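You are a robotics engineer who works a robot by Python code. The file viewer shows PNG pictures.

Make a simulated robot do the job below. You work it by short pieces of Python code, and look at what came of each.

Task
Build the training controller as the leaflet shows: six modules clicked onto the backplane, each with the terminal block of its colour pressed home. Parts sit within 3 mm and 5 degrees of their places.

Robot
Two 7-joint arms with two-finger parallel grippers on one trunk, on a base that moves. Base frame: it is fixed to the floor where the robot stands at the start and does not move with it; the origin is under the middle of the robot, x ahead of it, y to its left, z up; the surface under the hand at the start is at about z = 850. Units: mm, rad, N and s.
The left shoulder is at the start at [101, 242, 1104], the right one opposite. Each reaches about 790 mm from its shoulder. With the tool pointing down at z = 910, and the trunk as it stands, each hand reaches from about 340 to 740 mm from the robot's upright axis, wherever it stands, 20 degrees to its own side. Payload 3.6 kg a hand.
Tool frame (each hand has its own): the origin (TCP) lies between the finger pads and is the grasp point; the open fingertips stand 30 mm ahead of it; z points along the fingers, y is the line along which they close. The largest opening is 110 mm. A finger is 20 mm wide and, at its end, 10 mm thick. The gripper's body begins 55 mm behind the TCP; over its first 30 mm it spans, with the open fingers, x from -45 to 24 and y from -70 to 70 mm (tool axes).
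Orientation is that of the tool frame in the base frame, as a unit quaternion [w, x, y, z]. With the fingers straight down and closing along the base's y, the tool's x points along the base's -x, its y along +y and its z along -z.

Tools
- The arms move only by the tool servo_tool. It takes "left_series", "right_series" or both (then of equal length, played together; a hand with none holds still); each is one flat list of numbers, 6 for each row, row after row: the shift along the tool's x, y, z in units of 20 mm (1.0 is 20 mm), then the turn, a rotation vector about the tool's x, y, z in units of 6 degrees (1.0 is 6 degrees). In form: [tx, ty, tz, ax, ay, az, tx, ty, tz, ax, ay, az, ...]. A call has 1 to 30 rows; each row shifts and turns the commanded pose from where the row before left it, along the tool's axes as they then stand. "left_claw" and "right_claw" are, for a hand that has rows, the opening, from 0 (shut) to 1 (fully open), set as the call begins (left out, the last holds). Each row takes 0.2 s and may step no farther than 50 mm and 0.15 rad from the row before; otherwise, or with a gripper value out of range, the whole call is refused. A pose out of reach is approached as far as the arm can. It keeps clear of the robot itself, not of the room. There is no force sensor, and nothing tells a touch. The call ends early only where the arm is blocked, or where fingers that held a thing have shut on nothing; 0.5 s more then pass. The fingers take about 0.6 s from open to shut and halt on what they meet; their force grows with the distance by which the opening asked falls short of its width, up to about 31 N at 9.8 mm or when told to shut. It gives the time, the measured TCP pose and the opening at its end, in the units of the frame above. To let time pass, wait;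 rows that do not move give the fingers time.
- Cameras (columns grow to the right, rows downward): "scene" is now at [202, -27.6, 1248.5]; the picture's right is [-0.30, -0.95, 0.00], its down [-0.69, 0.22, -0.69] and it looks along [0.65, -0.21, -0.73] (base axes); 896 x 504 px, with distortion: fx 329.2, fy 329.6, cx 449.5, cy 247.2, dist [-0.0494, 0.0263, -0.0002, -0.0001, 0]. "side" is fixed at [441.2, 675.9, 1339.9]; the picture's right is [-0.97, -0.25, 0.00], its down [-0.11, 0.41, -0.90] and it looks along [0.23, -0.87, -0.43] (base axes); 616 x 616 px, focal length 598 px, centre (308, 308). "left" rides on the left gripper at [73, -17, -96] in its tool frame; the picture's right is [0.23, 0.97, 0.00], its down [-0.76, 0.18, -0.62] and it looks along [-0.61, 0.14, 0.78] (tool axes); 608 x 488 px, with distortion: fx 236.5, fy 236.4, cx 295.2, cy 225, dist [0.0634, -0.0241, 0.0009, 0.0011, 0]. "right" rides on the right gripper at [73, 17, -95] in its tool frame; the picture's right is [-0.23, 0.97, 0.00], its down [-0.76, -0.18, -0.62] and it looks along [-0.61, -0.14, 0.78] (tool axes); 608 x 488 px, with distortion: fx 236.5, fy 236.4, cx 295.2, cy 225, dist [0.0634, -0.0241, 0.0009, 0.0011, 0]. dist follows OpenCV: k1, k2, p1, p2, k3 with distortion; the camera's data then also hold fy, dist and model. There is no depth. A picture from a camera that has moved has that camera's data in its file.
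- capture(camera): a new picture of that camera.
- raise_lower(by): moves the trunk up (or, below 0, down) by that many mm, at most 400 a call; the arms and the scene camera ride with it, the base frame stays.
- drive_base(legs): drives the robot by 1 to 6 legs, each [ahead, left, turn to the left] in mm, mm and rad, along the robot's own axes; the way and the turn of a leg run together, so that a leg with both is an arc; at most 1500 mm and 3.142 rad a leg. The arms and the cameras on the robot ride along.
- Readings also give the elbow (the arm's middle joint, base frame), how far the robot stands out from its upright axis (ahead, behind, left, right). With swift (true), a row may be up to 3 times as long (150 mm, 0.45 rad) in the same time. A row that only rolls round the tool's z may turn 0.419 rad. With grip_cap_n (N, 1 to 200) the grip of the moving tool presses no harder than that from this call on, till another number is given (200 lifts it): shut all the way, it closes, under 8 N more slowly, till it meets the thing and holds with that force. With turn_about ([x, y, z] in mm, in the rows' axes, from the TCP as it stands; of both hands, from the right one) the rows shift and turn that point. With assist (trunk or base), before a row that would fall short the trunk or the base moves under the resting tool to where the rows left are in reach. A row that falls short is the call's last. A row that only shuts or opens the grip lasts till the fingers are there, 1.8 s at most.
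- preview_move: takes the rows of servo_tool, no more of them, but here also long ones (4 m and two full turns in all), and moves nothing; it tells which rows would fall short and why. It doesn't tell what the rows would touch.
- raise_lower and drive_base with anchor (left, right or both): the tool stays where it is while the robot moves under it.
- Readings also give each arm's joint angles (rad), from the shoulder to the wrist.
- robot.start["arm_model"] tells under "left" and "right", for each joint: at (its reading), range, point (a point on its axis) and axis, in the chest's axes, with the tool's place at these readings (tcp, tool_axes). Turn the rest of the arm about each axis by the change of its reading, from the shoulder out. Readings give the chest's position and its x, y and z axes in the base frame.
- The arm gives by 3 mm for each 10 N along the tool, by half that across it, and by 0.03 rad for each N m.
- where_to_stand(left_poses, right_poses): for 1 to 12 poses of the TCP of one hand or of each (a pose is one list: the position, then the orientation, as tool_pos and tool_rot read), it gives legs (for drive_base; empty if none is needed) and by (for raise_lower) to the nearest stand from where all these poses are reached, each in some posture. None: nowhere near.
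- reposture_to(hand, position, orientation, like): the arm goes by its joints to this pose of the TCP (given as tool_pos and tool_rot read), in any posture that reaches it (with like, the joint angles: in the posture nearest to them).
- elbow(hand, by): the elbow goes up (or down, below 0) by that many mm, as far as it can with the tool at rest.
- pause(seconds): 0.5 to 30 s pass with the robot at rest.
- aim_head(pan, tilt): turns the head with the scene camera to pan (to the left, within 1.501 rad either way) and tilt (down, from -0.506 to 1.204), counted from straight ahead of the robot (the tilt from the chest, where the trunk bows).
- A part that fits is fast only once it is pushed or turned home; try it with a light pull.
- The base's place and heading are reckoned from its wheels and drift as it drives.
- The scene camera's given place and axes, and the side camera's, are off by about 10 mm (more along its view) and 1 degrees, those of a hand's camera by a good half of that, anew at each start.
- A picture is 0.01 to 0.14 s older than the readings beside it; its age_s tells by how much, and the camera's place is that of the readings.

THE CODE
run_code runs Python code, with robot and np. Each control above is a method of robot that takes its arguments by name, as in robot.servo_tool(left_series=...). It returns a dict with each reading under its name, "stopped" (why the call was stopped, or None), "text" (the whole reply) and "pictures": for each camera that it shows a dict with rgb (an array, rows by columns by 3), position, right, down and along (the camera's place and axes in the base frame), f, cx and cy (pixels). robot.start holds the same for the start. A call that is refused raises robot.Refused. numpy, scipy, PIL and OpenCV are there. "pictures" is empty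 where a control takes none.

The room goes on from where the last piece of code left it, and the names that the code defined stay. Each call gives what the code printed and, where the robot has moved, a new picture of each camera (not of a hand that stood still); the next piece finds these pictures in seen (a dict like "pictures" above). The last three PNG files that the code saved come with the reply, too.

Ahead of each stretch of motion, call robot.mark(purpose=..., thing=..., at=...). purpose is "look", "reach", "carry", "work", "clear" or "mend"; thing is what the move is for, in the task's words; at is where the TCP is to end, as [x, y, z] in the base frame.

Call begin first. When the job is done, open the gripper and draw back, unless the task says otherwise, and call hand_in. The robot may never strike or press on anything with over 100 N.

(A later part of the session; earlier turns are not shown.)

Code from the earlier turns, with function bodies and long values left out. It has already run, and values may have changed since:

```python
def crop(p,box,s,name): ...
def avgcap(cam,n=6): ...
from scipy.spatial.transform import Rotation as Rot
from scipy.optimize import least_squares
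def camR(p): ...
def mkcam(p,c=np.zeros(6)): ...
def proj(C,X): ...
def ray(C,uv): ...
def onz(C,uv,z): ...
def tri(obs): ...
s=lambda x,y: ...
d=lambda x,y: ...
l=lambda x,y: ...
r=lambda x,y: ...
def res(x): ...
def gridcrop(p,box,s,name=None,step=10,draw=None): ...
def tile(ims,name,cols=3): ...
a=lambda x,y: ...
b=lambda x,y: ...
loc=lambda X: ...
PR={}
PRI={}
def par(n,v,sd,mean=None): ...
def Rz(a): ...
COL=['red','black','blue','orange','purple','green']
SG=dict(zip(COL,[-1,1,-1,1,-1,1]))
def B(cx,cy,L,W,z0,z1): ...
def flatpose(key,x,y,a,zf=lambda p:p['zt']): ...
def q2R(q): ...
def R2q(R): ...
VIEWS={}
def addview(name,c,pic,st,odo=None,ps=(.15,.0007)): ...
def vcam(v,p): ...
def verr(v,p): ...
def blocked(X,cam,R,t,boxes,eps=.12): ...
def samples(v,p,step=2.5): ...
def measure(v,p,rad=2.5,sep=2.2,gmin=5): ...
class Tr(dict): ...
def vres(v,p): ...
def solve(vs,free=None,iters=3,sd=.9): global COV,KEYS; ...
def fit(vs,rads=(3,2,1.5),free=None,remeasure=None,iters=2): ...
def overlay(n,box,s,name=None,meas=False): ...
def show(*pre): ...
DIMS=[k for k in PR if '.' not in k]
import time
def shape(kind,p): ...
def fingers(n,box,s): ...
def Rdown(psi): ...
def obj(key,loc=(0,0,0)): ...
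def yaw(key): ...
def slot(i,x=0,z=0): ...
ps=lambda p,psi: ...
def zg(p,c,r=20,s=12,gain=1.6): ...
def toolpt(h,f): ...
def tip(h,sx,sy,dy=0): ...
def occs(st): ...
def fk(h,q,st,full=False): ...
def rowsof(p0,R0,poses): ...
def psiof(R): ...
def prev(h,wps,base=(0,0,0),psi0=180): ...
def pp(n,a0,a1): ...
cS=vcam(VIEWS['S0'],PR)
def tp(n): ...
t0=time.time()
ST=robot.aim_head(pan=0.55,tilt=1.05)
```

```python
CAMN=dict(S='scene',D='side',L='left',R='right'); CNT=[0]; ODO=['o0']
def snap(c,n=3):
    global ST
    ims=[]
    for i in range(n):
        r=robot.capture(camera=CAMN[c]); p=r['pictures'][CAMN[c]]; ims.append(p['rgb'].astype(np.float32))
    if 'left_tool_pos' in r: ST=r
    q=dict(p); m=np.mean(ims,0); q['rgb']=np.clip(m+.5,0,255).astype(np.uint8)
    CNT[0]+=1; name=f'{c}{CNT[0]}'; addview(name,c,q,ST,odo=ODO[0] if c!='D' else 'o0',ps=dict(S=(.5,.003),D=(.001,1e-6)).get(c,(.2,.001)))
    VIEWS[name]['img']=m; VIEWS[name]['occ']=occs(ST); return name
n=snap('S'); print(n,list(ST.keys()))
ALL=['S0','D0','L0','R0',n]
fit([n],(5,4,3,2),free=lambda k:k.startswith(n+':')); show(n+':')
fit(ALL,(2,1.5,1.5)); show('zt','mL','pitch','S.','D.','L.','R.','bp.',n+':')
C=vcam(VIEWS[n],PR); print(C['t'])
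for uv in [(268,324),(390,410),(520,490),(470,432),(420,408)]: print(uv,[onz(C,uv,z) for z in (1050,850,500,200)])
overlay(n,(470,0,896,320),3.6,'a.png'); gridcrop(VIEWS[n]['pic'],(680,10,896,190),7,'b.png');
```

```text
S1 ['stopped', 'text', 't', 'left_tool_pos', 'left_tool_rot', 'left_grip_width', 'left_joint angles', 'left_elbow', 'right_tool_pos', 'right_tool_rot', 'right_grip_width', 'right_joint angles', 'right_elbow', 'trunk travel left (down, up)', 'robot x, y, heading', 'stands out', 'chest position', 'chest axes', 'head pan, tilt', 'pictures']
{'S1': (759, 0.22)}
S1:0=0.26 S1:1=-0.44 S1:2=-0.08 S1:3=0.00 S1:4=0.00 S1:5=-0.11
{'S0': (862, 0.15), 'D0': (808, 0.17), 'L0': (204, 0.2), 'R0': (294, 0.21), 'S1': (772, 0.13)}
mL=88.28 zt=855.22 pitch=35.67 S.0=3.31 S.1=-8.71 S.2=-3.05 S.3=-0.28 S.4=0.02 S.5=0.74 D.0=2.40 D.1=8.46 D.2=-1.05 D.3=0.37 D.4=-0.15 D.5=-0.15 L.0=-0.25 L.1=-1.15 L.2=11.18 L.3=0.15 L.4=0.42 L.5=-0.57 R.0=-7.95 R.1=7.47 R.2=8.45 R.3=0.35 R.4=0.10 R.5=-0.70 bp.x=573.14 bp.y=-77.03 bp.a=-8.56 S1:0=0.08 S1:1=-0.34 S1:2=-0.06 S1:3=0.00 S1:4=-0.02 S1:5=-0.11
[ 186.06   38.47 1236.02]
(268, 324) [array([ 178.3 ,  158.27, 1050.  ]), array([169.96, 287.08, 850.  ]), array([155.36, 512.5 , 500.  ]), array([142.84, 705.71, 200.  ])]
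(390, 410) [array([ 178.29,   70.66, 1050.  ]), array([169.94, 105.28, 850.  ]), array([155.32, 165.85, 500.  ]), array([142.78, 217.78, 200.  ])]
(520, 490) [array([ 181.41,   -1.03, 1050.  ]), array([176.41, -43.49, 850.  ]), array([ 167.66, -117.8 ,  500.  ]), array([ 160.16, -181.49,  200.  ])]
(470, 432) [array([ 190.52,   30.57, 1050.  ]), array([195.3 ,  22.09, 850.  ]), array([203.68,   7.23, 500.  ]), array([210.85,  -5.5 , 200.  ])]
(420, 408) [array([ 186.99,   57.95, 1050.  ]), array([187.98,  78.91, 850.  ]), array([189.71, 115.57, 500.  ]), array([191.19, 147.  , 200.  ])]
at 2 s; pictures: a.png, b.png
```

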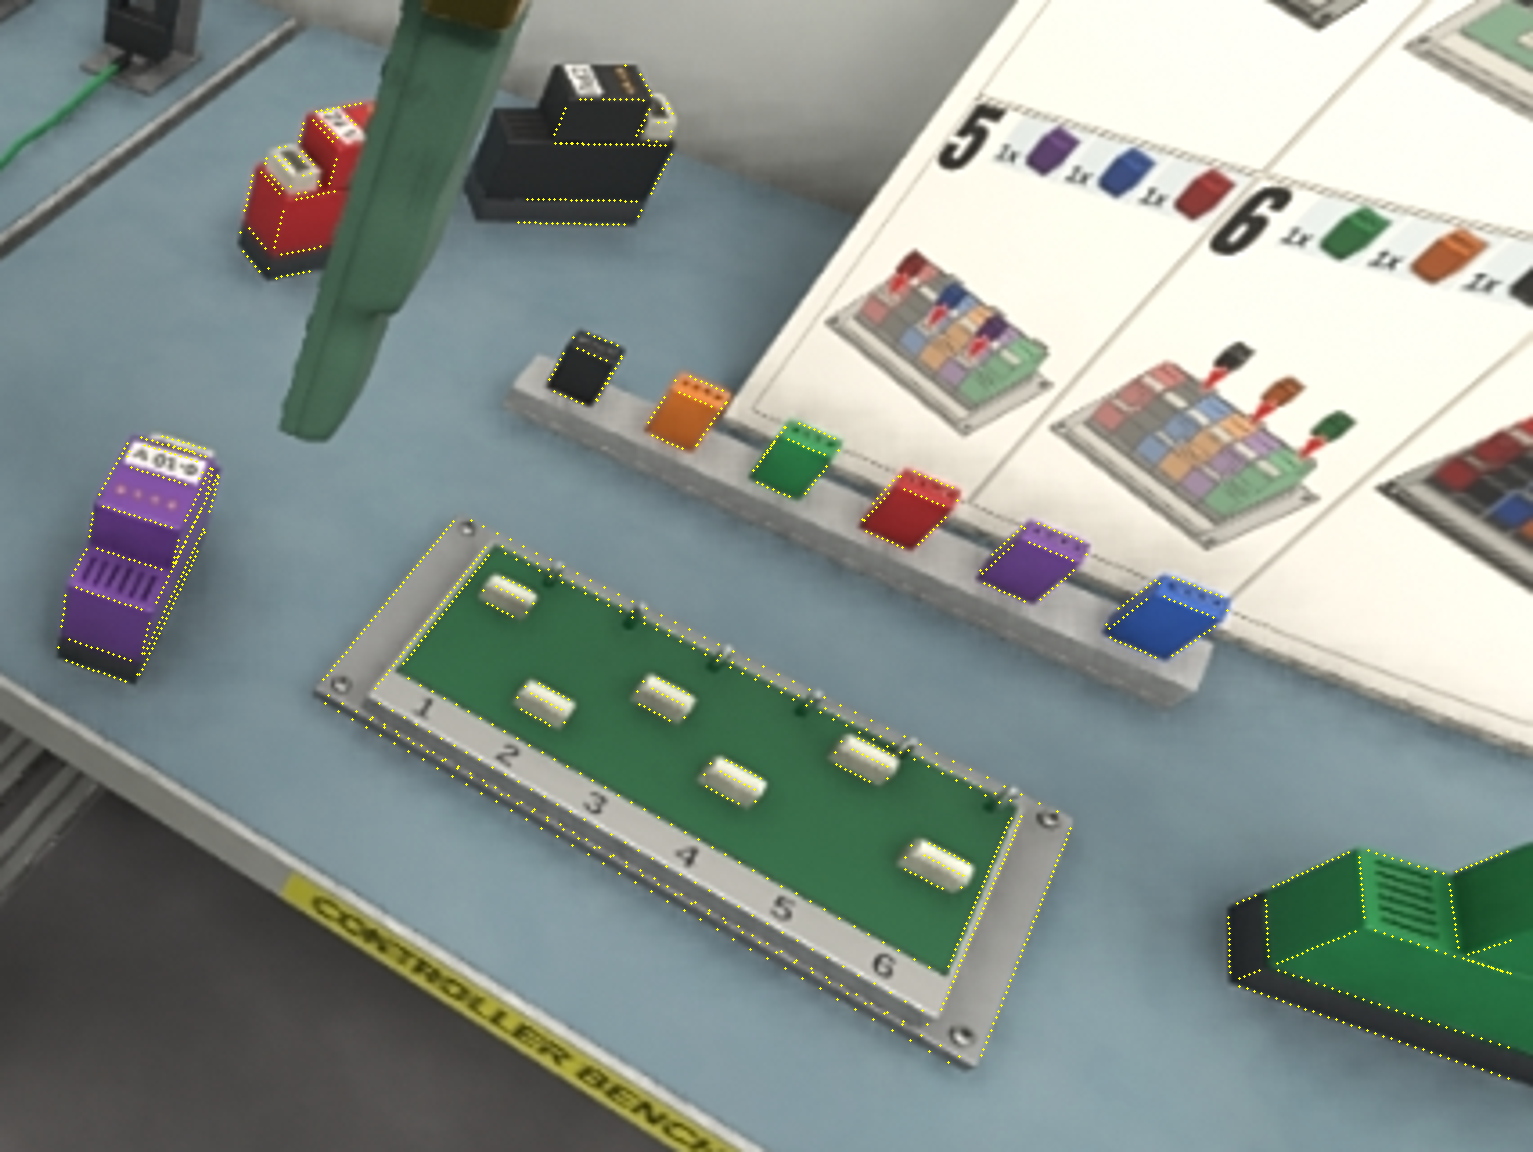

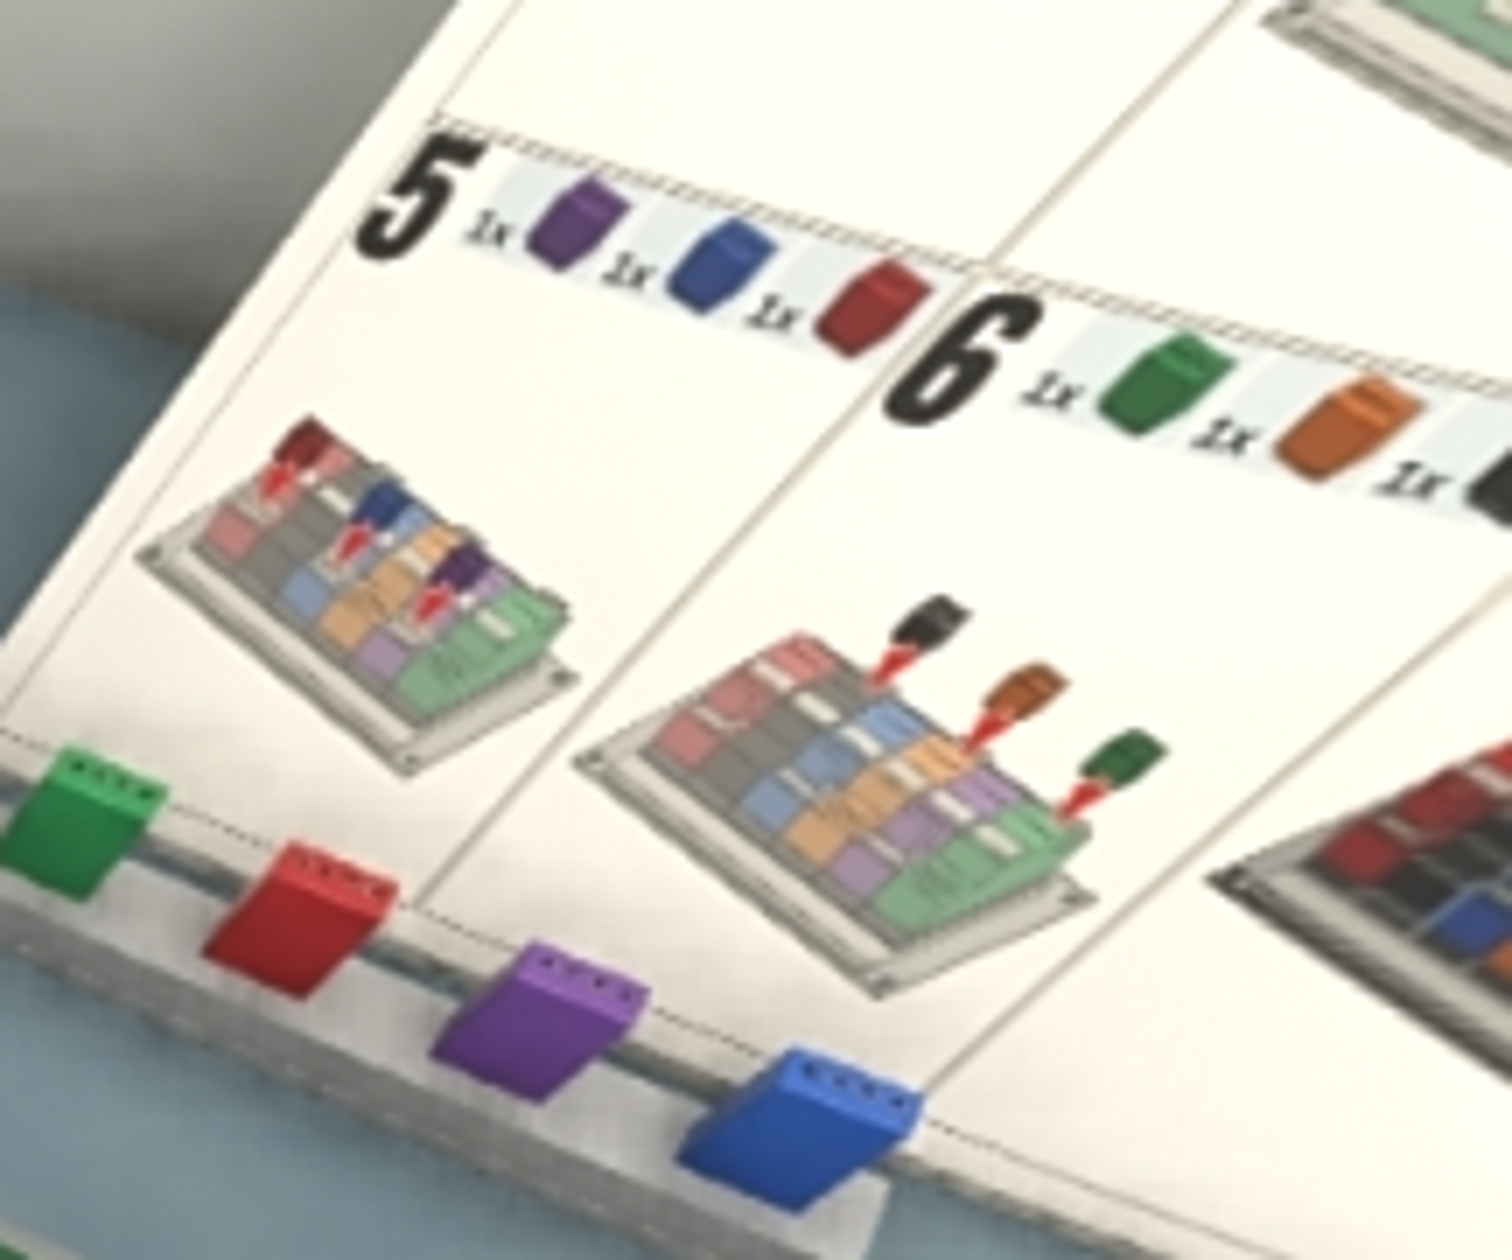

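```python
robot.mark(purpose='reach',thing='red module',at=[575,-73,1114])
ST=robot.drive_base(legs=[[170,0,-0.42]]); print(ST['text'])
```

```text
t: 4.3
left_tool_pos: [578.4, -84.4, 1114.4]
left_tool_rot: [0.0, 0.221, 0.975, -0.001]
left_grip_width: 109.9
left_joint angles: [2.534, 0.651, -1.717, 2.026, 2.862, -1.953, 1.979]
left_elbow: [618.4, 203.5, 1276.1]
right_tool_pos: [380.9, -438.3, 1159.0]
right_tool_rot: [0.001, 0.221, 0.975, 0.0]
right_grip_width: 109.9
right_joint angles: [2.594, 1.052, -1.623, 2.054, -1.883, 2.503, -3.011]
right_elbow: [160.0, -585.2, 1232.0]
trunk travel left (down, up): [-221.0, 542.0]
robot x, y, heading: [169.3, -35.6, -0.447]
stands out: [446.0, 324.0, 472.0, 564.0]
chest position: [244.1, -70.8, 1107.5]
chest axes: [[0.8788, -0.4197, -0.227], [0.4309, 0.9024, -0.0001], [0.2049, -0.0977, 0.9739]]
head pan, tilt: [0.548, 1.051]
at 4 s; pictures: scene, right, left, side
```

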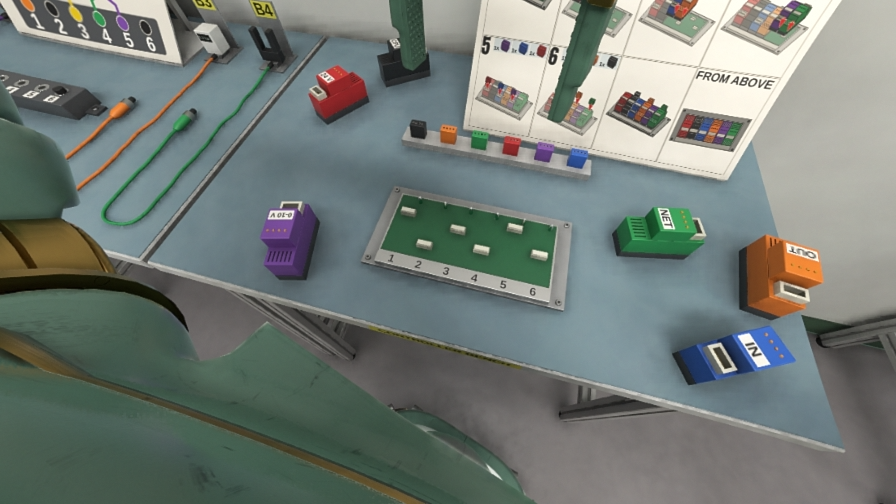

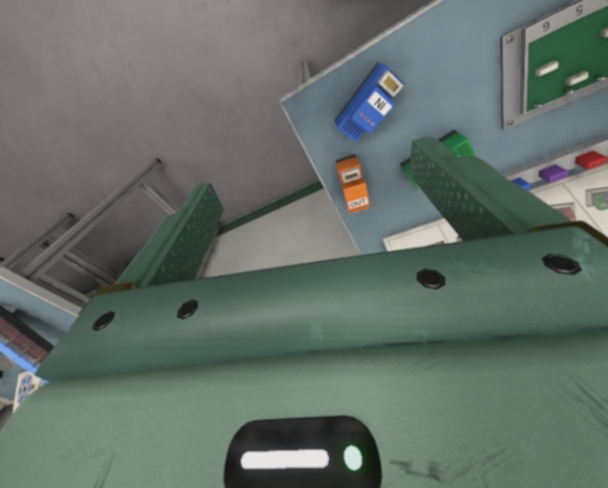

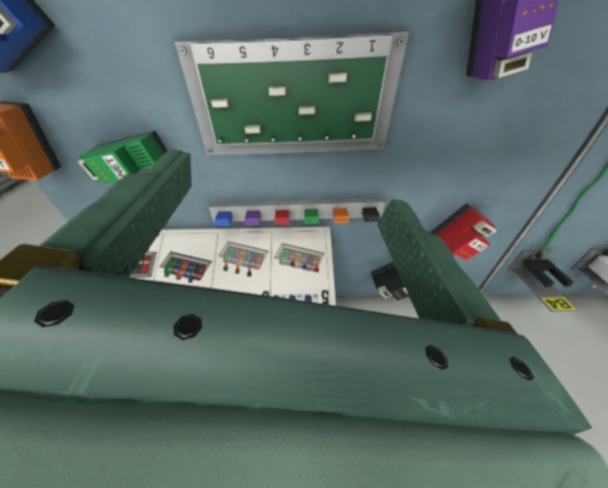

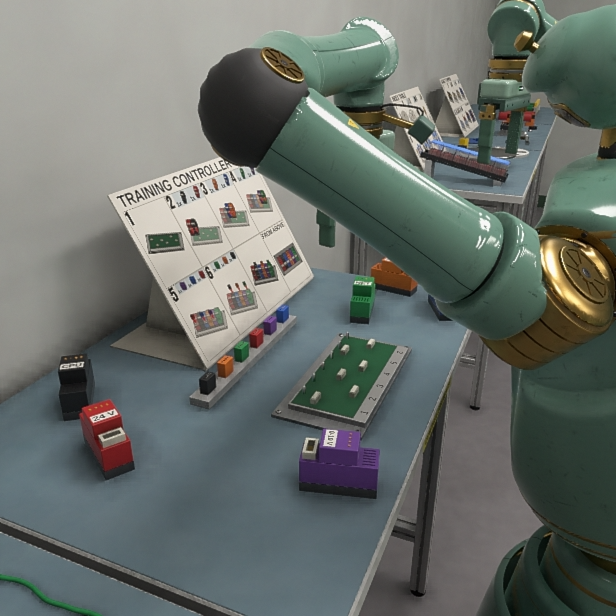

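```python
def newodo(o):
    prevo=ODO[0]
    par(o+'.x',PR[prevo+'.x'],10);par(o+'.y',PR[prevo+'.y'],10);par(o+'.a',PR[prevo+'.a'],.03); ODO[0]=o
newodo('o1')
new=[snap(c) for c in 'SLR']; print(new)
fit(new,(7,6,5,4,3,2),free=lambda k:k.startswith('o1.')); show('o1.')
ALL+=new
fit(ALL,(2,1.5,1.5)); show(*DIMS,'fx','fy','fz'); show('S.','D.','L.','R.','bp.','o1.')
for n in new: show(n+':')
overlay(new[0],(250,30,850,400),2.6,'a.png'); overlay(new[1],(0,0,608,310),2.6,'b.png'); gridcrop(VIEWS[new[0]]['pic'],(600,80,760,160),9,'c.png');
```

```text
['S2', 'L3', 'R4']
{'S2': (907, 0.59), 'L3': (418, 1.01), 'R4': (184, 0.84)}
o1.x=0.70 o1.y=1.49 o1.a=0.07
{'S0': (817, 0.14), 'D0': (813, 0.17), 'L0': (179, 0.19), 'R0': (278, 0.21), 'S1': (746, 0.12), 'S2': (805, 0.41), 'L3': (351, 0.6), 'R4': (152, 0.36)}
mL=88.43 mW=34.23 mhb=13.14 mh1=42.53 mLt=42.67 mh2=64.19 sx=32.72 sL=15.08 sW=25.94 sh=8.71 hL=7.82 hW=18.33 lx=-10.21 lL=14.85 lW=28.16 gL=89.38 gW=214.15 bh=14.47 bB=48.00 bF=63.23 bW=219.05 pL=128.66 pW=259.13 ph=5.21 cL=6.53 cW=19.46 ch=9.67 tL=13.54 tW=23.01 th=23.47 rh=13.05 c0=16.21 c1=-26.94 c2=5.38 c3=-16.42 c4=25.83 c5=-5.60 zt=854.78 pitch=35.65 fx=9.48 fy=0.44 fz=29.97
S.0=3.79 S.1=-8.91 S.2=-3.02 S.3=-0.31 S.4=-0.03 S.5=0.73 D.0=2.24 D.1=8.53 D.2=-2.10 D.3=0.36 D.4=-0.18 D.5=-0.16 L.0=-0.41 L.1=-1.50 L.2=11.35 L.3=0.03 L.4=0.48 L.5=-0.55 R.0=-8.01 R.1=7.43 R.2=8.43 R.3=0.34 R.4=0.13 R.5=-0.73 bp.x=573.66 bp.y=-76.85 bp.a=-8.54 o1.x=0.68 o1.y=1.91 o1.a=0.08
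S2:0=0.06 S2:1=-0.34 S2:2=0.35 S2:3=0.03 S2:4=-0.04 S2:5=-0.04
L3:0=0.02 L3:1=-0.01 L3:2=-0.08 L3:3=0.00 L3:4=-0.02 L3:5=-0.00
R4:0=-0.03 R4:1=0.07 R4:2=0.02 R4:3=0.02 R4:4=0.01 R4:5=0.03
at 4 s; pictures: a.png, b.png, c.png
```

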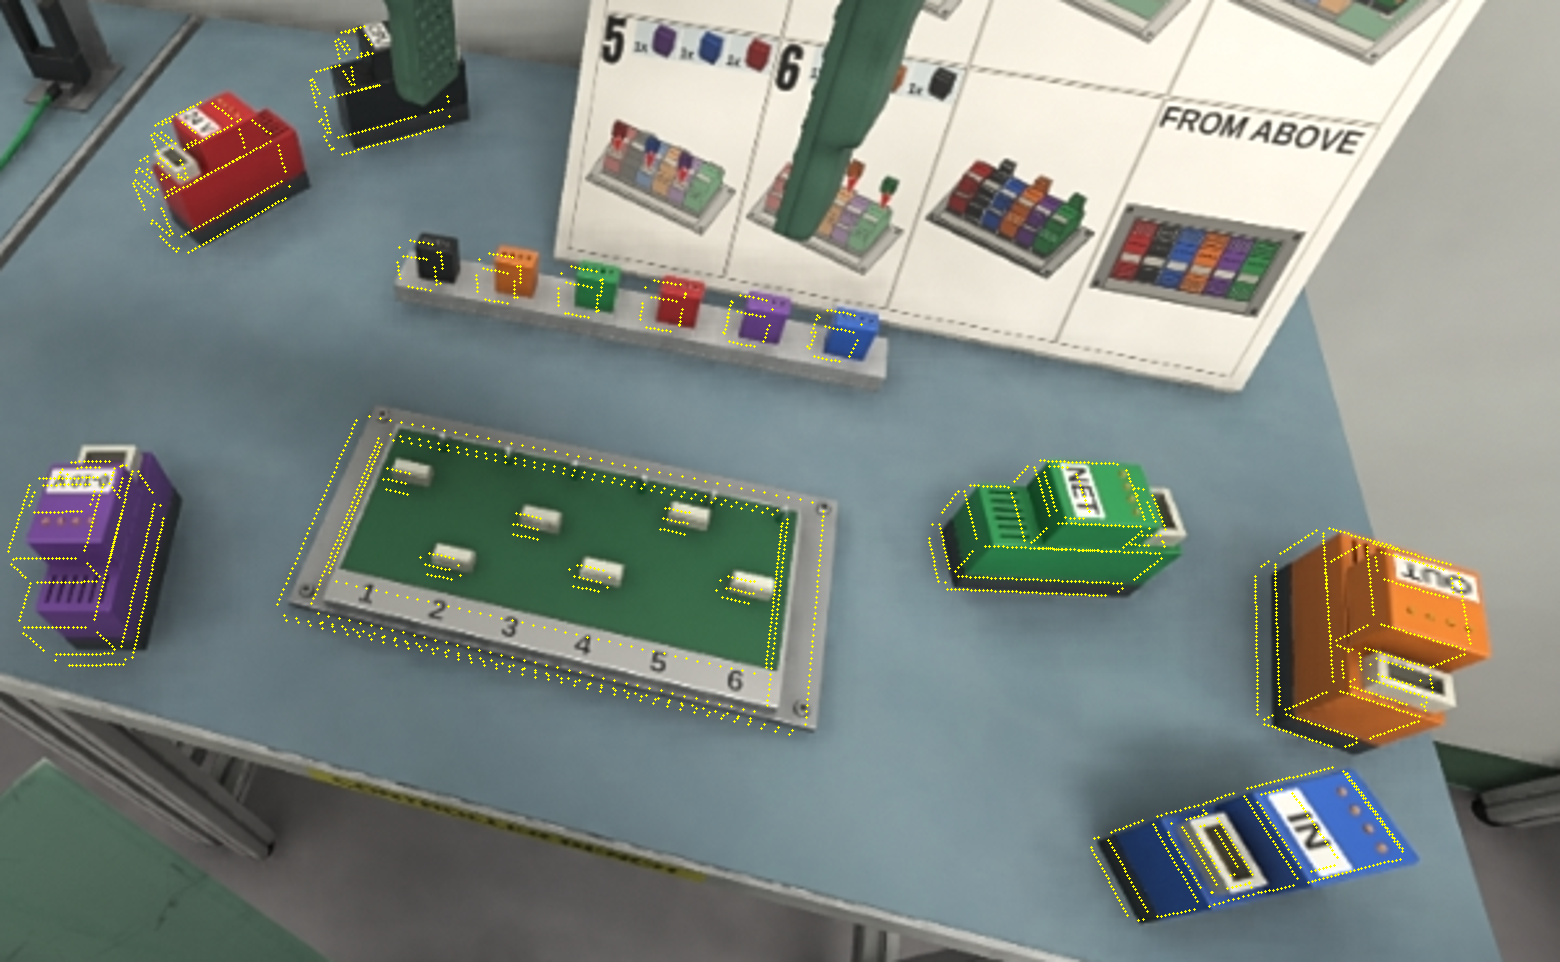

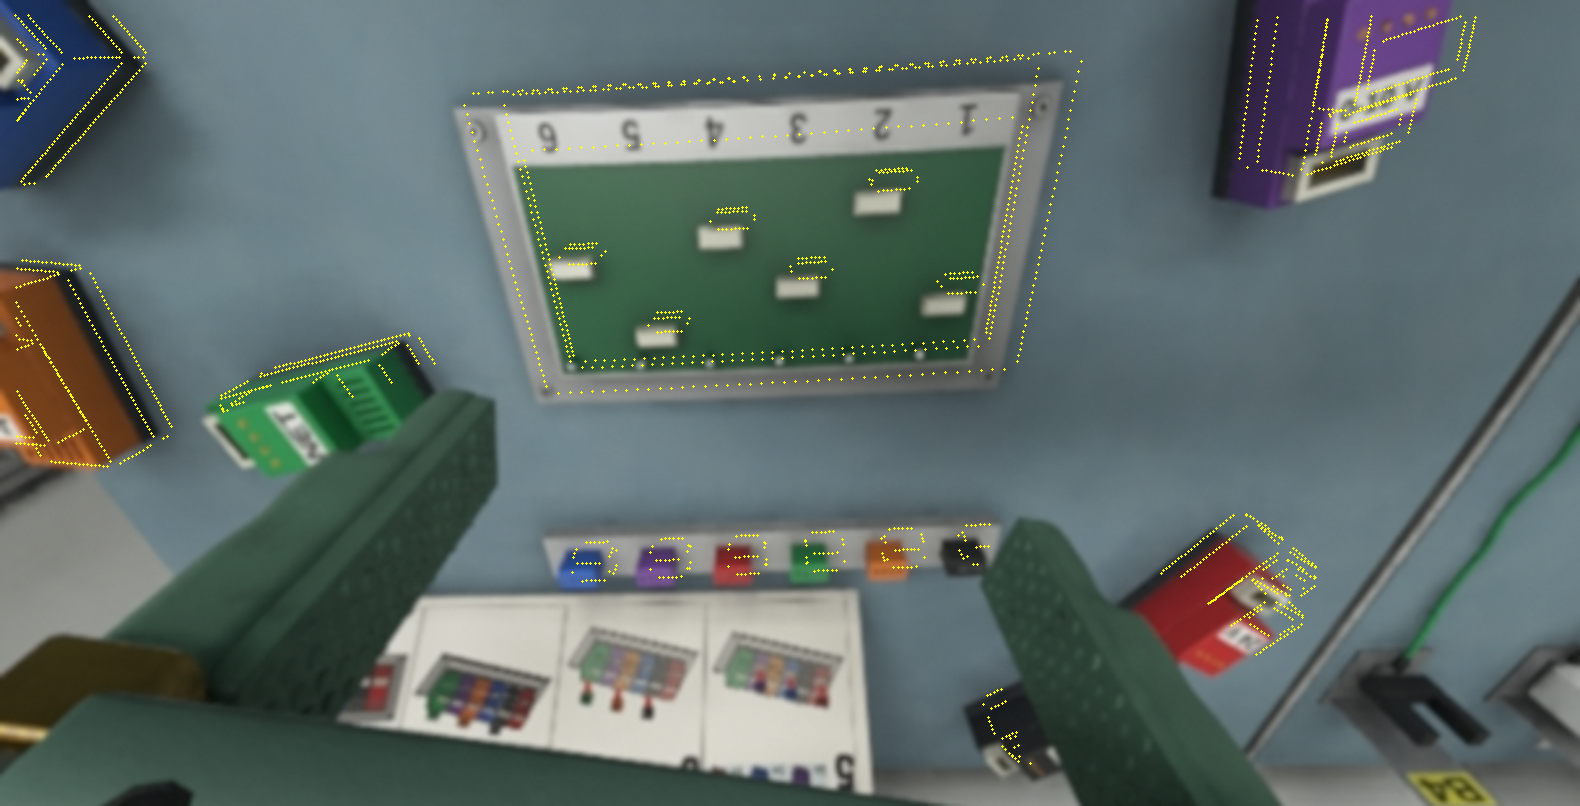

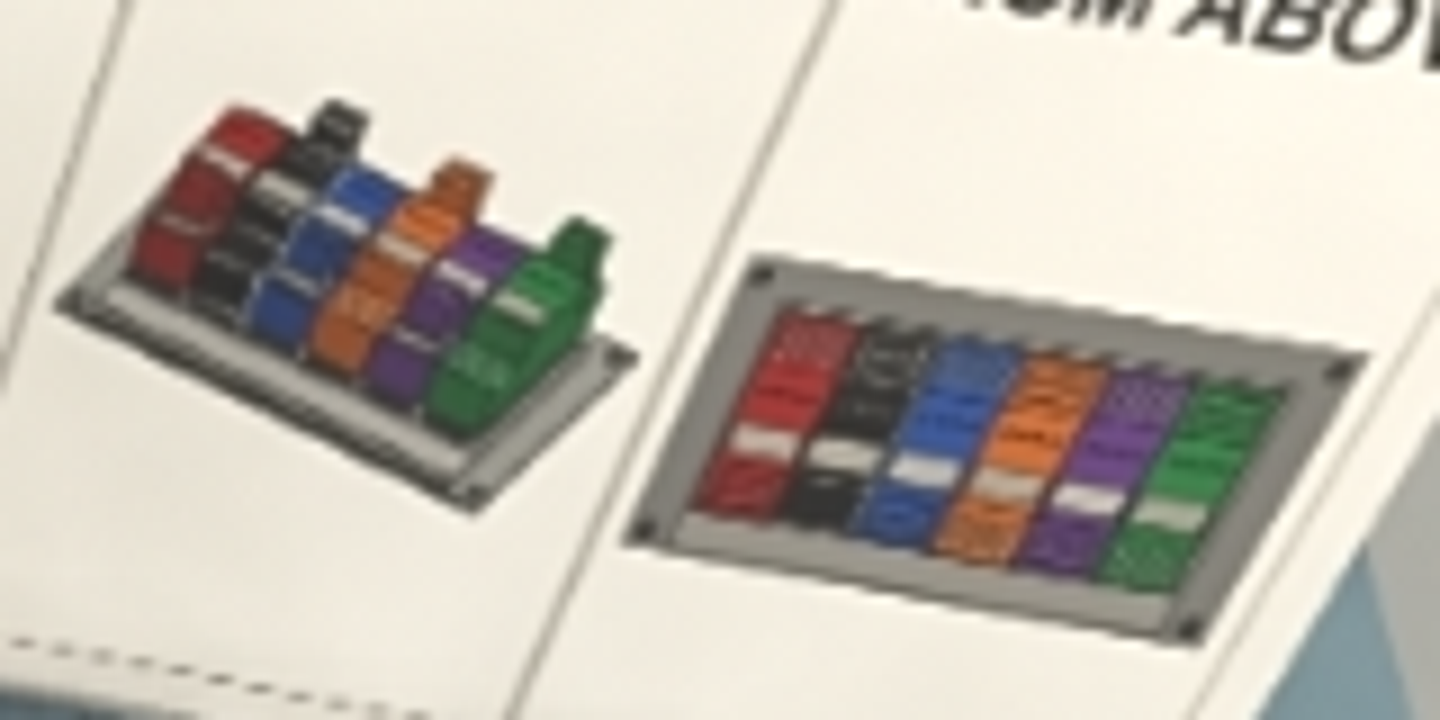

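```python
def seedodo(n,uvs):
    v=VIEWS[n]; o=v['odo']; Xs=np.array([obj('bp',(sx*PR['gL']/2,sy*PR['gW']/2,PR['bh'])) for sx,sy in [(-1,1),(-1,-1),(1,1),(1,-1)]])
    ix=[i for i,u_ in enumerate(uvs) if u_ is not None]
    def f(x):
        p=dict(PR); p[o+'.x'],p[o+'.y'],p[o+'.a']=x; return (proj(vcam(v,p),Xs[ix])-np.array([uvs[i] for i in ix])).ravel()
    s_=least_squares(f,[PR[o+'.x'],PR[o+'.y'],PR[o+'.a']],x_scale=[1,1,.002]); PR[o+'.x'],PR[o+'.y'],PR[o+'.a']=s_.x; print(s_.x,s_.fun)
seedodo('L3',[np.array(u_)/2.6 for u_ in [(1006,146),(514,167),(967,358),(564,374)]])
fit(ALL[:5],(2,1.5,1.5))
fit(new,(4,3,2,2),free=lambda k:k.startswith('o1.')); show('o1.')
fit(ALL,(2,2,1.5,1.5)); show(*DIMS,'fx','fy','fz'); show('S.','D.','L.','R.','bp.','o1.')
for n in new: show(n+':')
overlay(new[0],(250,30,850,400),2.6,'a.png'); overlay(new[1],(0,0,608,310),2.6,'b.png'); overlay(new[1],(165,20,420,165),6,'c.png');
```

```text
[-7.23 -1.1   0.02] [-0.13  0.   -0.3   0.15  0.32  0.24  0.21 -0.39]
{'S0': (817, 0.14), 'D0': (805, 0.18), 'L0': (203, 0.19), 'R0': (278, 0.2), 'S1': (772, 0.12)}
{'S2': (1386, 0.34), 'L3': (821, 0.74), 'R4': (283, 0.74)}
o1.x=-6.49 o1.y=-2.61 o1.a=1.22
{'S0': (857, 0.14), 'D0': (801, 0.18), 'L0': (174, 0.2), 'R0': (276, 0.22), 'S1': (767, 0.14), 'S2': (1374, 0.16), 'L3': (760, 0.16), 'R4': (294, 0.19)}
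mL=89.03 mW=34.71 mhb=13.14 mh1=42.78 mLt=43.14 mh2=64.70 sx=33.53 sL=15.01 sW=26.98 sh=9.43 hL=8.07 hW=19.60 lx=-10.70 lL=13.75 lW=29.83 gL=90.33 gW=215.67 bh=14.75 bB=47.56 bF=63.64 bW=220.52 pL=129.74 pW=260.49 ph=5.49 cL=6.89 cW=19.70 ch=9.64 tL=14.02 tW=23.26 th=23.33 rh=13.29 c0=16.08 c1=-27.55 c2=5.21 c3=-16.58 c4=26.03 c5=-5.80 zt=852.91 pitch=35.75 fx=9.53 fy=0.67 fz=29.92
S.0=3.41 S.1=-8.46 S.2=-3.19 S.3=-0.23 S.4=0.00 S.5=0.75 D.0=0.42 D.1=8.12 D.2=-6.65 D.3=0.31 D.4=-0.18 D.5=-0.17 L.0=-0.77 L.1=-1.30 L.2=10.54 L.3=0.05 L.4=0.60 L.5=-0.52 R.0=-7.44 R.1=7.16 R.2=7.85 R.3=0.18 R.4=-0.07 R.5=-0.71 bp.x=575.51 bp.y=-77.20 bp.a=-8.55 o1.x=-4.83 o1.y=-2.89 o1.a=1.20
S2:0=0.24 S2:1=-0.26 S2:2=0.04 S2:3=-0.00 S2:4=-0.02 S2:5=-0.10
L3:0=-0.19 L3:1=-0.02 L3:2=-0.03 L3:3=0.03 L3:4=0.06 L3:5=-0.05
R4:0=0.15 R4:1=0.06 R4:2=-0.03 R4:3=0.01 R4:4=-0.04 R4:5=-0.00
at 4 s; pictures: a.png, b.png, c.png
```

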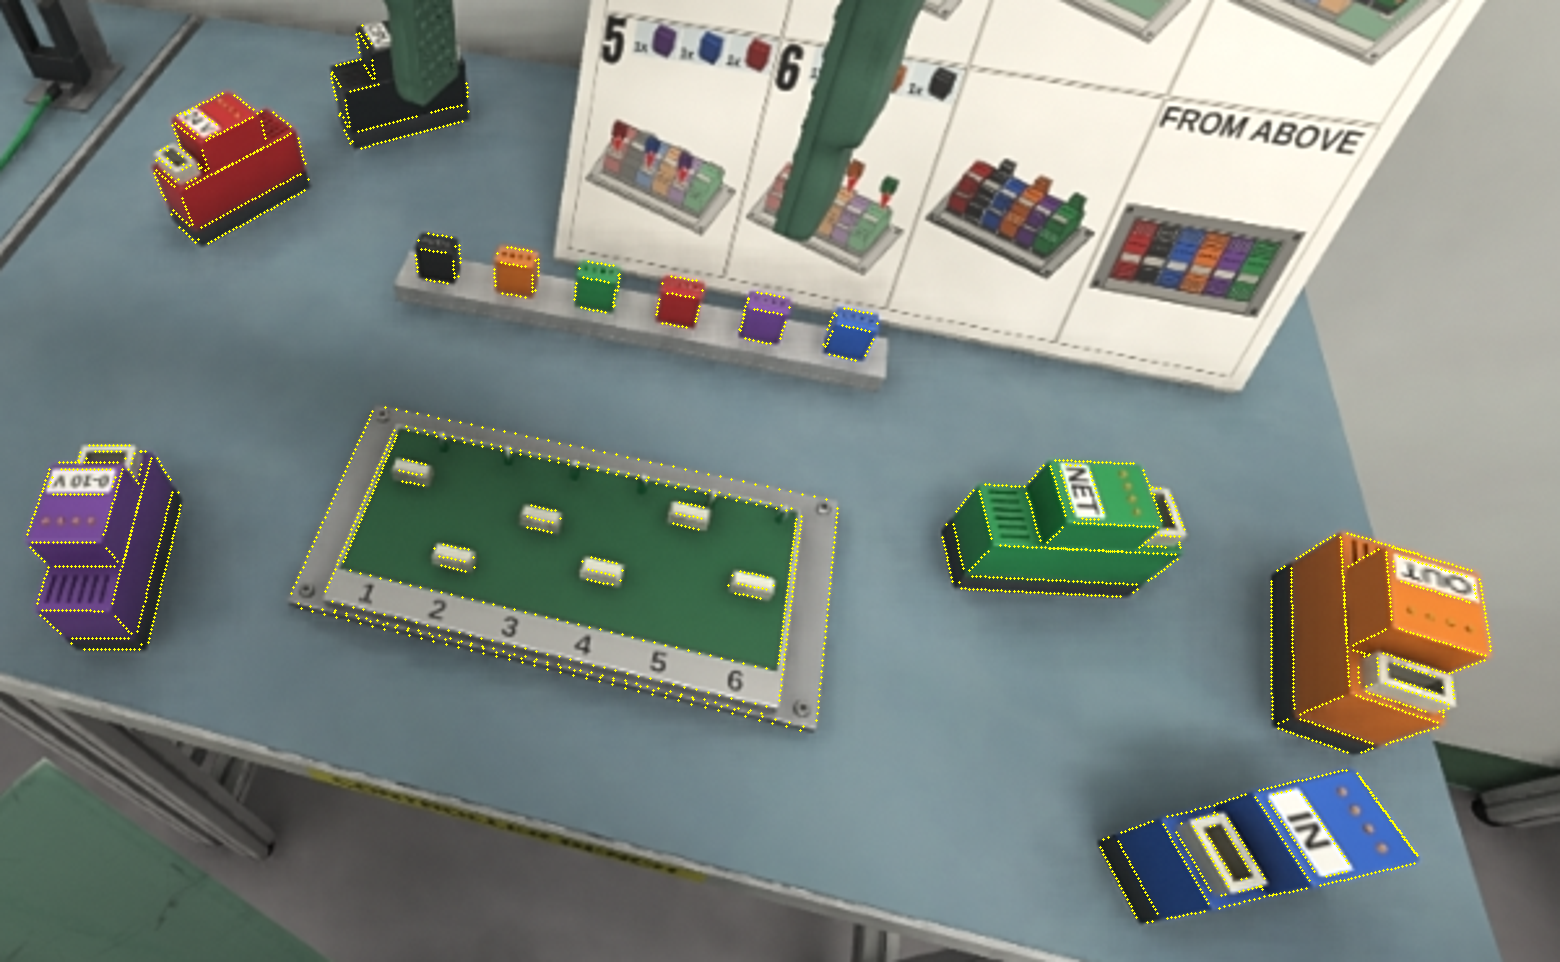

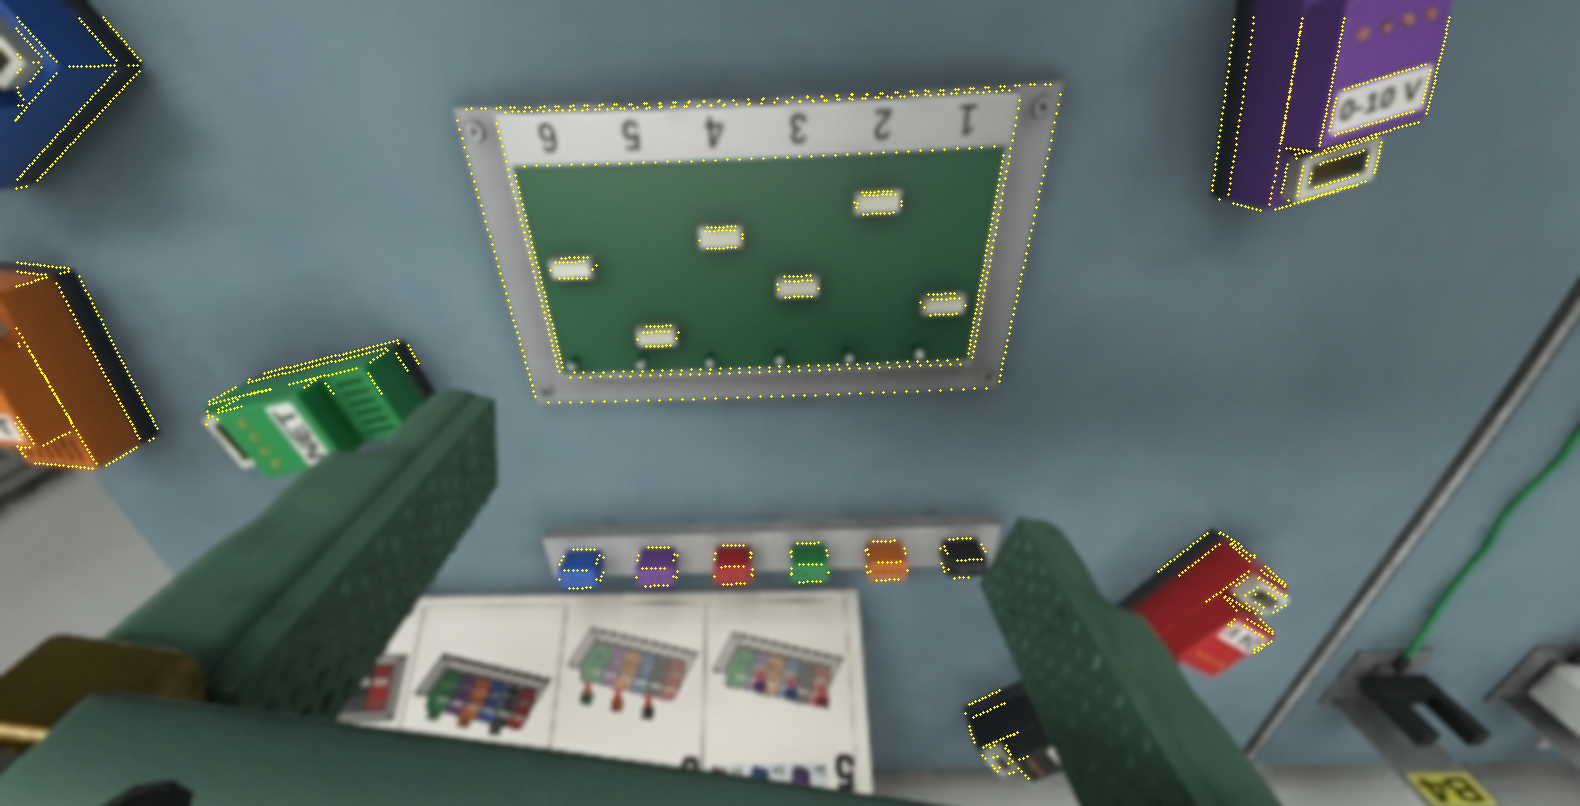

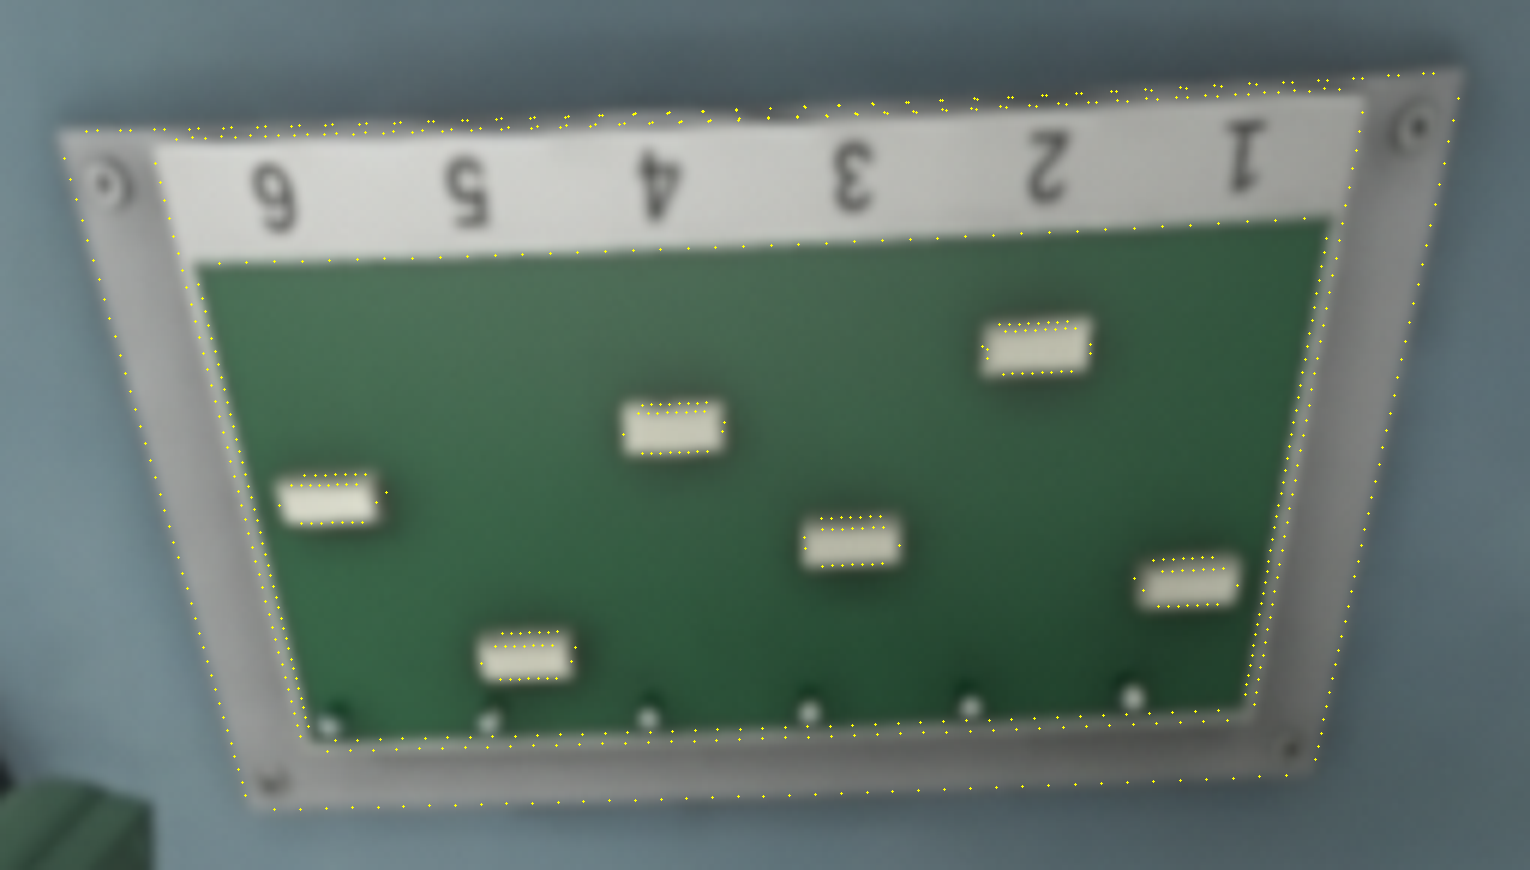

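```python
for k,v in dict(mL=90,mW=35,gL=90,gW=216,pL=130,pW=260,bW=220,pitch=36,mh2=65,mh1=43,mhb=13,bh=14,mLt=43,rh=13,th=24,tW=23,sx=34,ph=4).items(): PRI[k]=(v,3)
fit(ALL,(1.5,1.5,1.5)); show('zt','mL','pitch','o1.')
def odoT(): o=ODO[0]; return Rz(PR[o+'.a']),np.array([PR[o+'.x'],PR[o+'.y'],0])
def tool(h,st=None):
    st=st or ST; Q,t=odoT(); return Q@np.array(st[h+'_tool_pos'])+t,Q@q2R(st[h+'_tool_rot'])
def rep(p): Q,t=odoT(); return [round(float(x),1) for x in Q.T@(np.array(p)-t)]
PSI=dict(left=155.,right=155.)
def curpsi(h):
    a=psiof(tool(h)[1]); PSI[h]+=(a-PSI[h]+180)%360-180; return PSI[h]
def path(h,wps,v=44,w=8.0,rad=45,n=None,ramp=2.0,tilt=None):
    p0,R0=tool(h); a0=curpsi(h); W=[np.r_[p0,a0]]+[np.r_[p,a] for p,a in wps]
    cost=lambda d:np.maximum(np.linalg.norm(d[...,:3],axis=-1)/v,np.abs(d[...,3])/w)
    pts=[W[0]]
    for i in range(1,len(W)-1):
        a,b,c=W[i-1],W[i],W[i+1]; A=b+(a-b)*min(.5,rad/v/max(cost(a-b),1e-6)); Cc=b+(c-b)*min(.5,rad/v/max(cost(c-b),1e-6))
        for t in np.linspace(0,1,15): pts.append((1-t)**2*A+2*t*(1-t)*b+t*t*Cc)
    pts.append(W[-1]); pts=np.array(pts); s=np.r_[0,np.cumsum(cost(np.diff(pts,axis=0)))+1e-9*np.arange(1,len(pts))]
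    N=n or 1
    while True:
        k=np.arange(N)+.5; sp=np.minimum(1,np.minimum(k,N-k)/ramp+.1)
        if n or sp.sum()>=s[-1]: break
        N+=1
    u=np.cumsum(sp)/sp.sum(); Q=np.stack([np.interp(u*s[-1],s,pts[:,j]) for j in range(4)],1)
    e0=Rot.from_matrix(Rdown(a0).T@R0).as_rotvec(); e1=np.zeros(3) if tilt is None else np.array(tilt)
    return rowsof(p0,R0,[(q[:3],Rdown(q[3])@Rot.from_rotvec(e0*(1-f)+e1*f).as_matrix()) for q,f in zip(Q,u)])
def servo(**kw):
    global ST
    r=robot.servo_tool(**kw); ST=r
    if r['stopped']: print('STOPPED',r['stopped'],r['text'])
    return r
def go(h,wps,claw=None,mark=None,cap=None,check=True,**kw):
    rows=path(h,wps,**kw); assert len(rows)<=180,len(rows)/6
    if check:
        t=robot.preview_move(**{h+'_series':rows})['text']
        if 'every row is in reach' not in t: raise Exception(t)
    if mark: robot.mark(purpose=mark[0],thing=mark[1],at=rep(wps[-1][0]))
    a={h+'_series':rows}
    if claw is not None: a[h+'_claw']=claw
    if cap: a['grip_cap_n']=cap
    r=servo(**a); PSI[h]=wps[-1][1]; p,R=tool(h)
    print(h,len(rows)//6,'rows; at',p,'err',p-wps[-1][0],'rot err',np.degrees(Rot.from_matrix(Rdown(wps[-1][1]).T@R).as_rotvec()),'grip',ST[h+'_grip_width'],'q',ST[h+'_joint angles'],'chest z',ST['chest position'][2])
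    if r['stopped']: raise Exception('stopped')
go('left',[(obj('red0',(0,0,125)),yaw('red0')+90)],claw=1,mark=('reach','red module'))
n=snap('L'); overlay(n,(0,0,608,320),2.6,'a.png');
```

```text
{'S0': (855, 0.13), 'D0': (802, 0.19), 'L0': (177, 0.19), 'R0': (275, 0.23), 'S1': (771, 0.14), 'S2': (1369, 0.14), 'L3': (778, 0.16), 'R4': (296, 0.19)}
mL=89.34 zt=851.59 pitch=35.94 o1.x=-4.13 o1.y=-2.97 o1.a=1.17
left 15 rows; at [832.75 172.96 977.4 ] err [-0.13  2.29  0.81] rot err [-0.05  0.1  -0.05] grip 109.9 q [1.667, 1.178, -1.182, 1.497, 2.346, -2.313, -0.712] chest z 1107.4
at 8 s; pictures: scene, left, side, a.png
```

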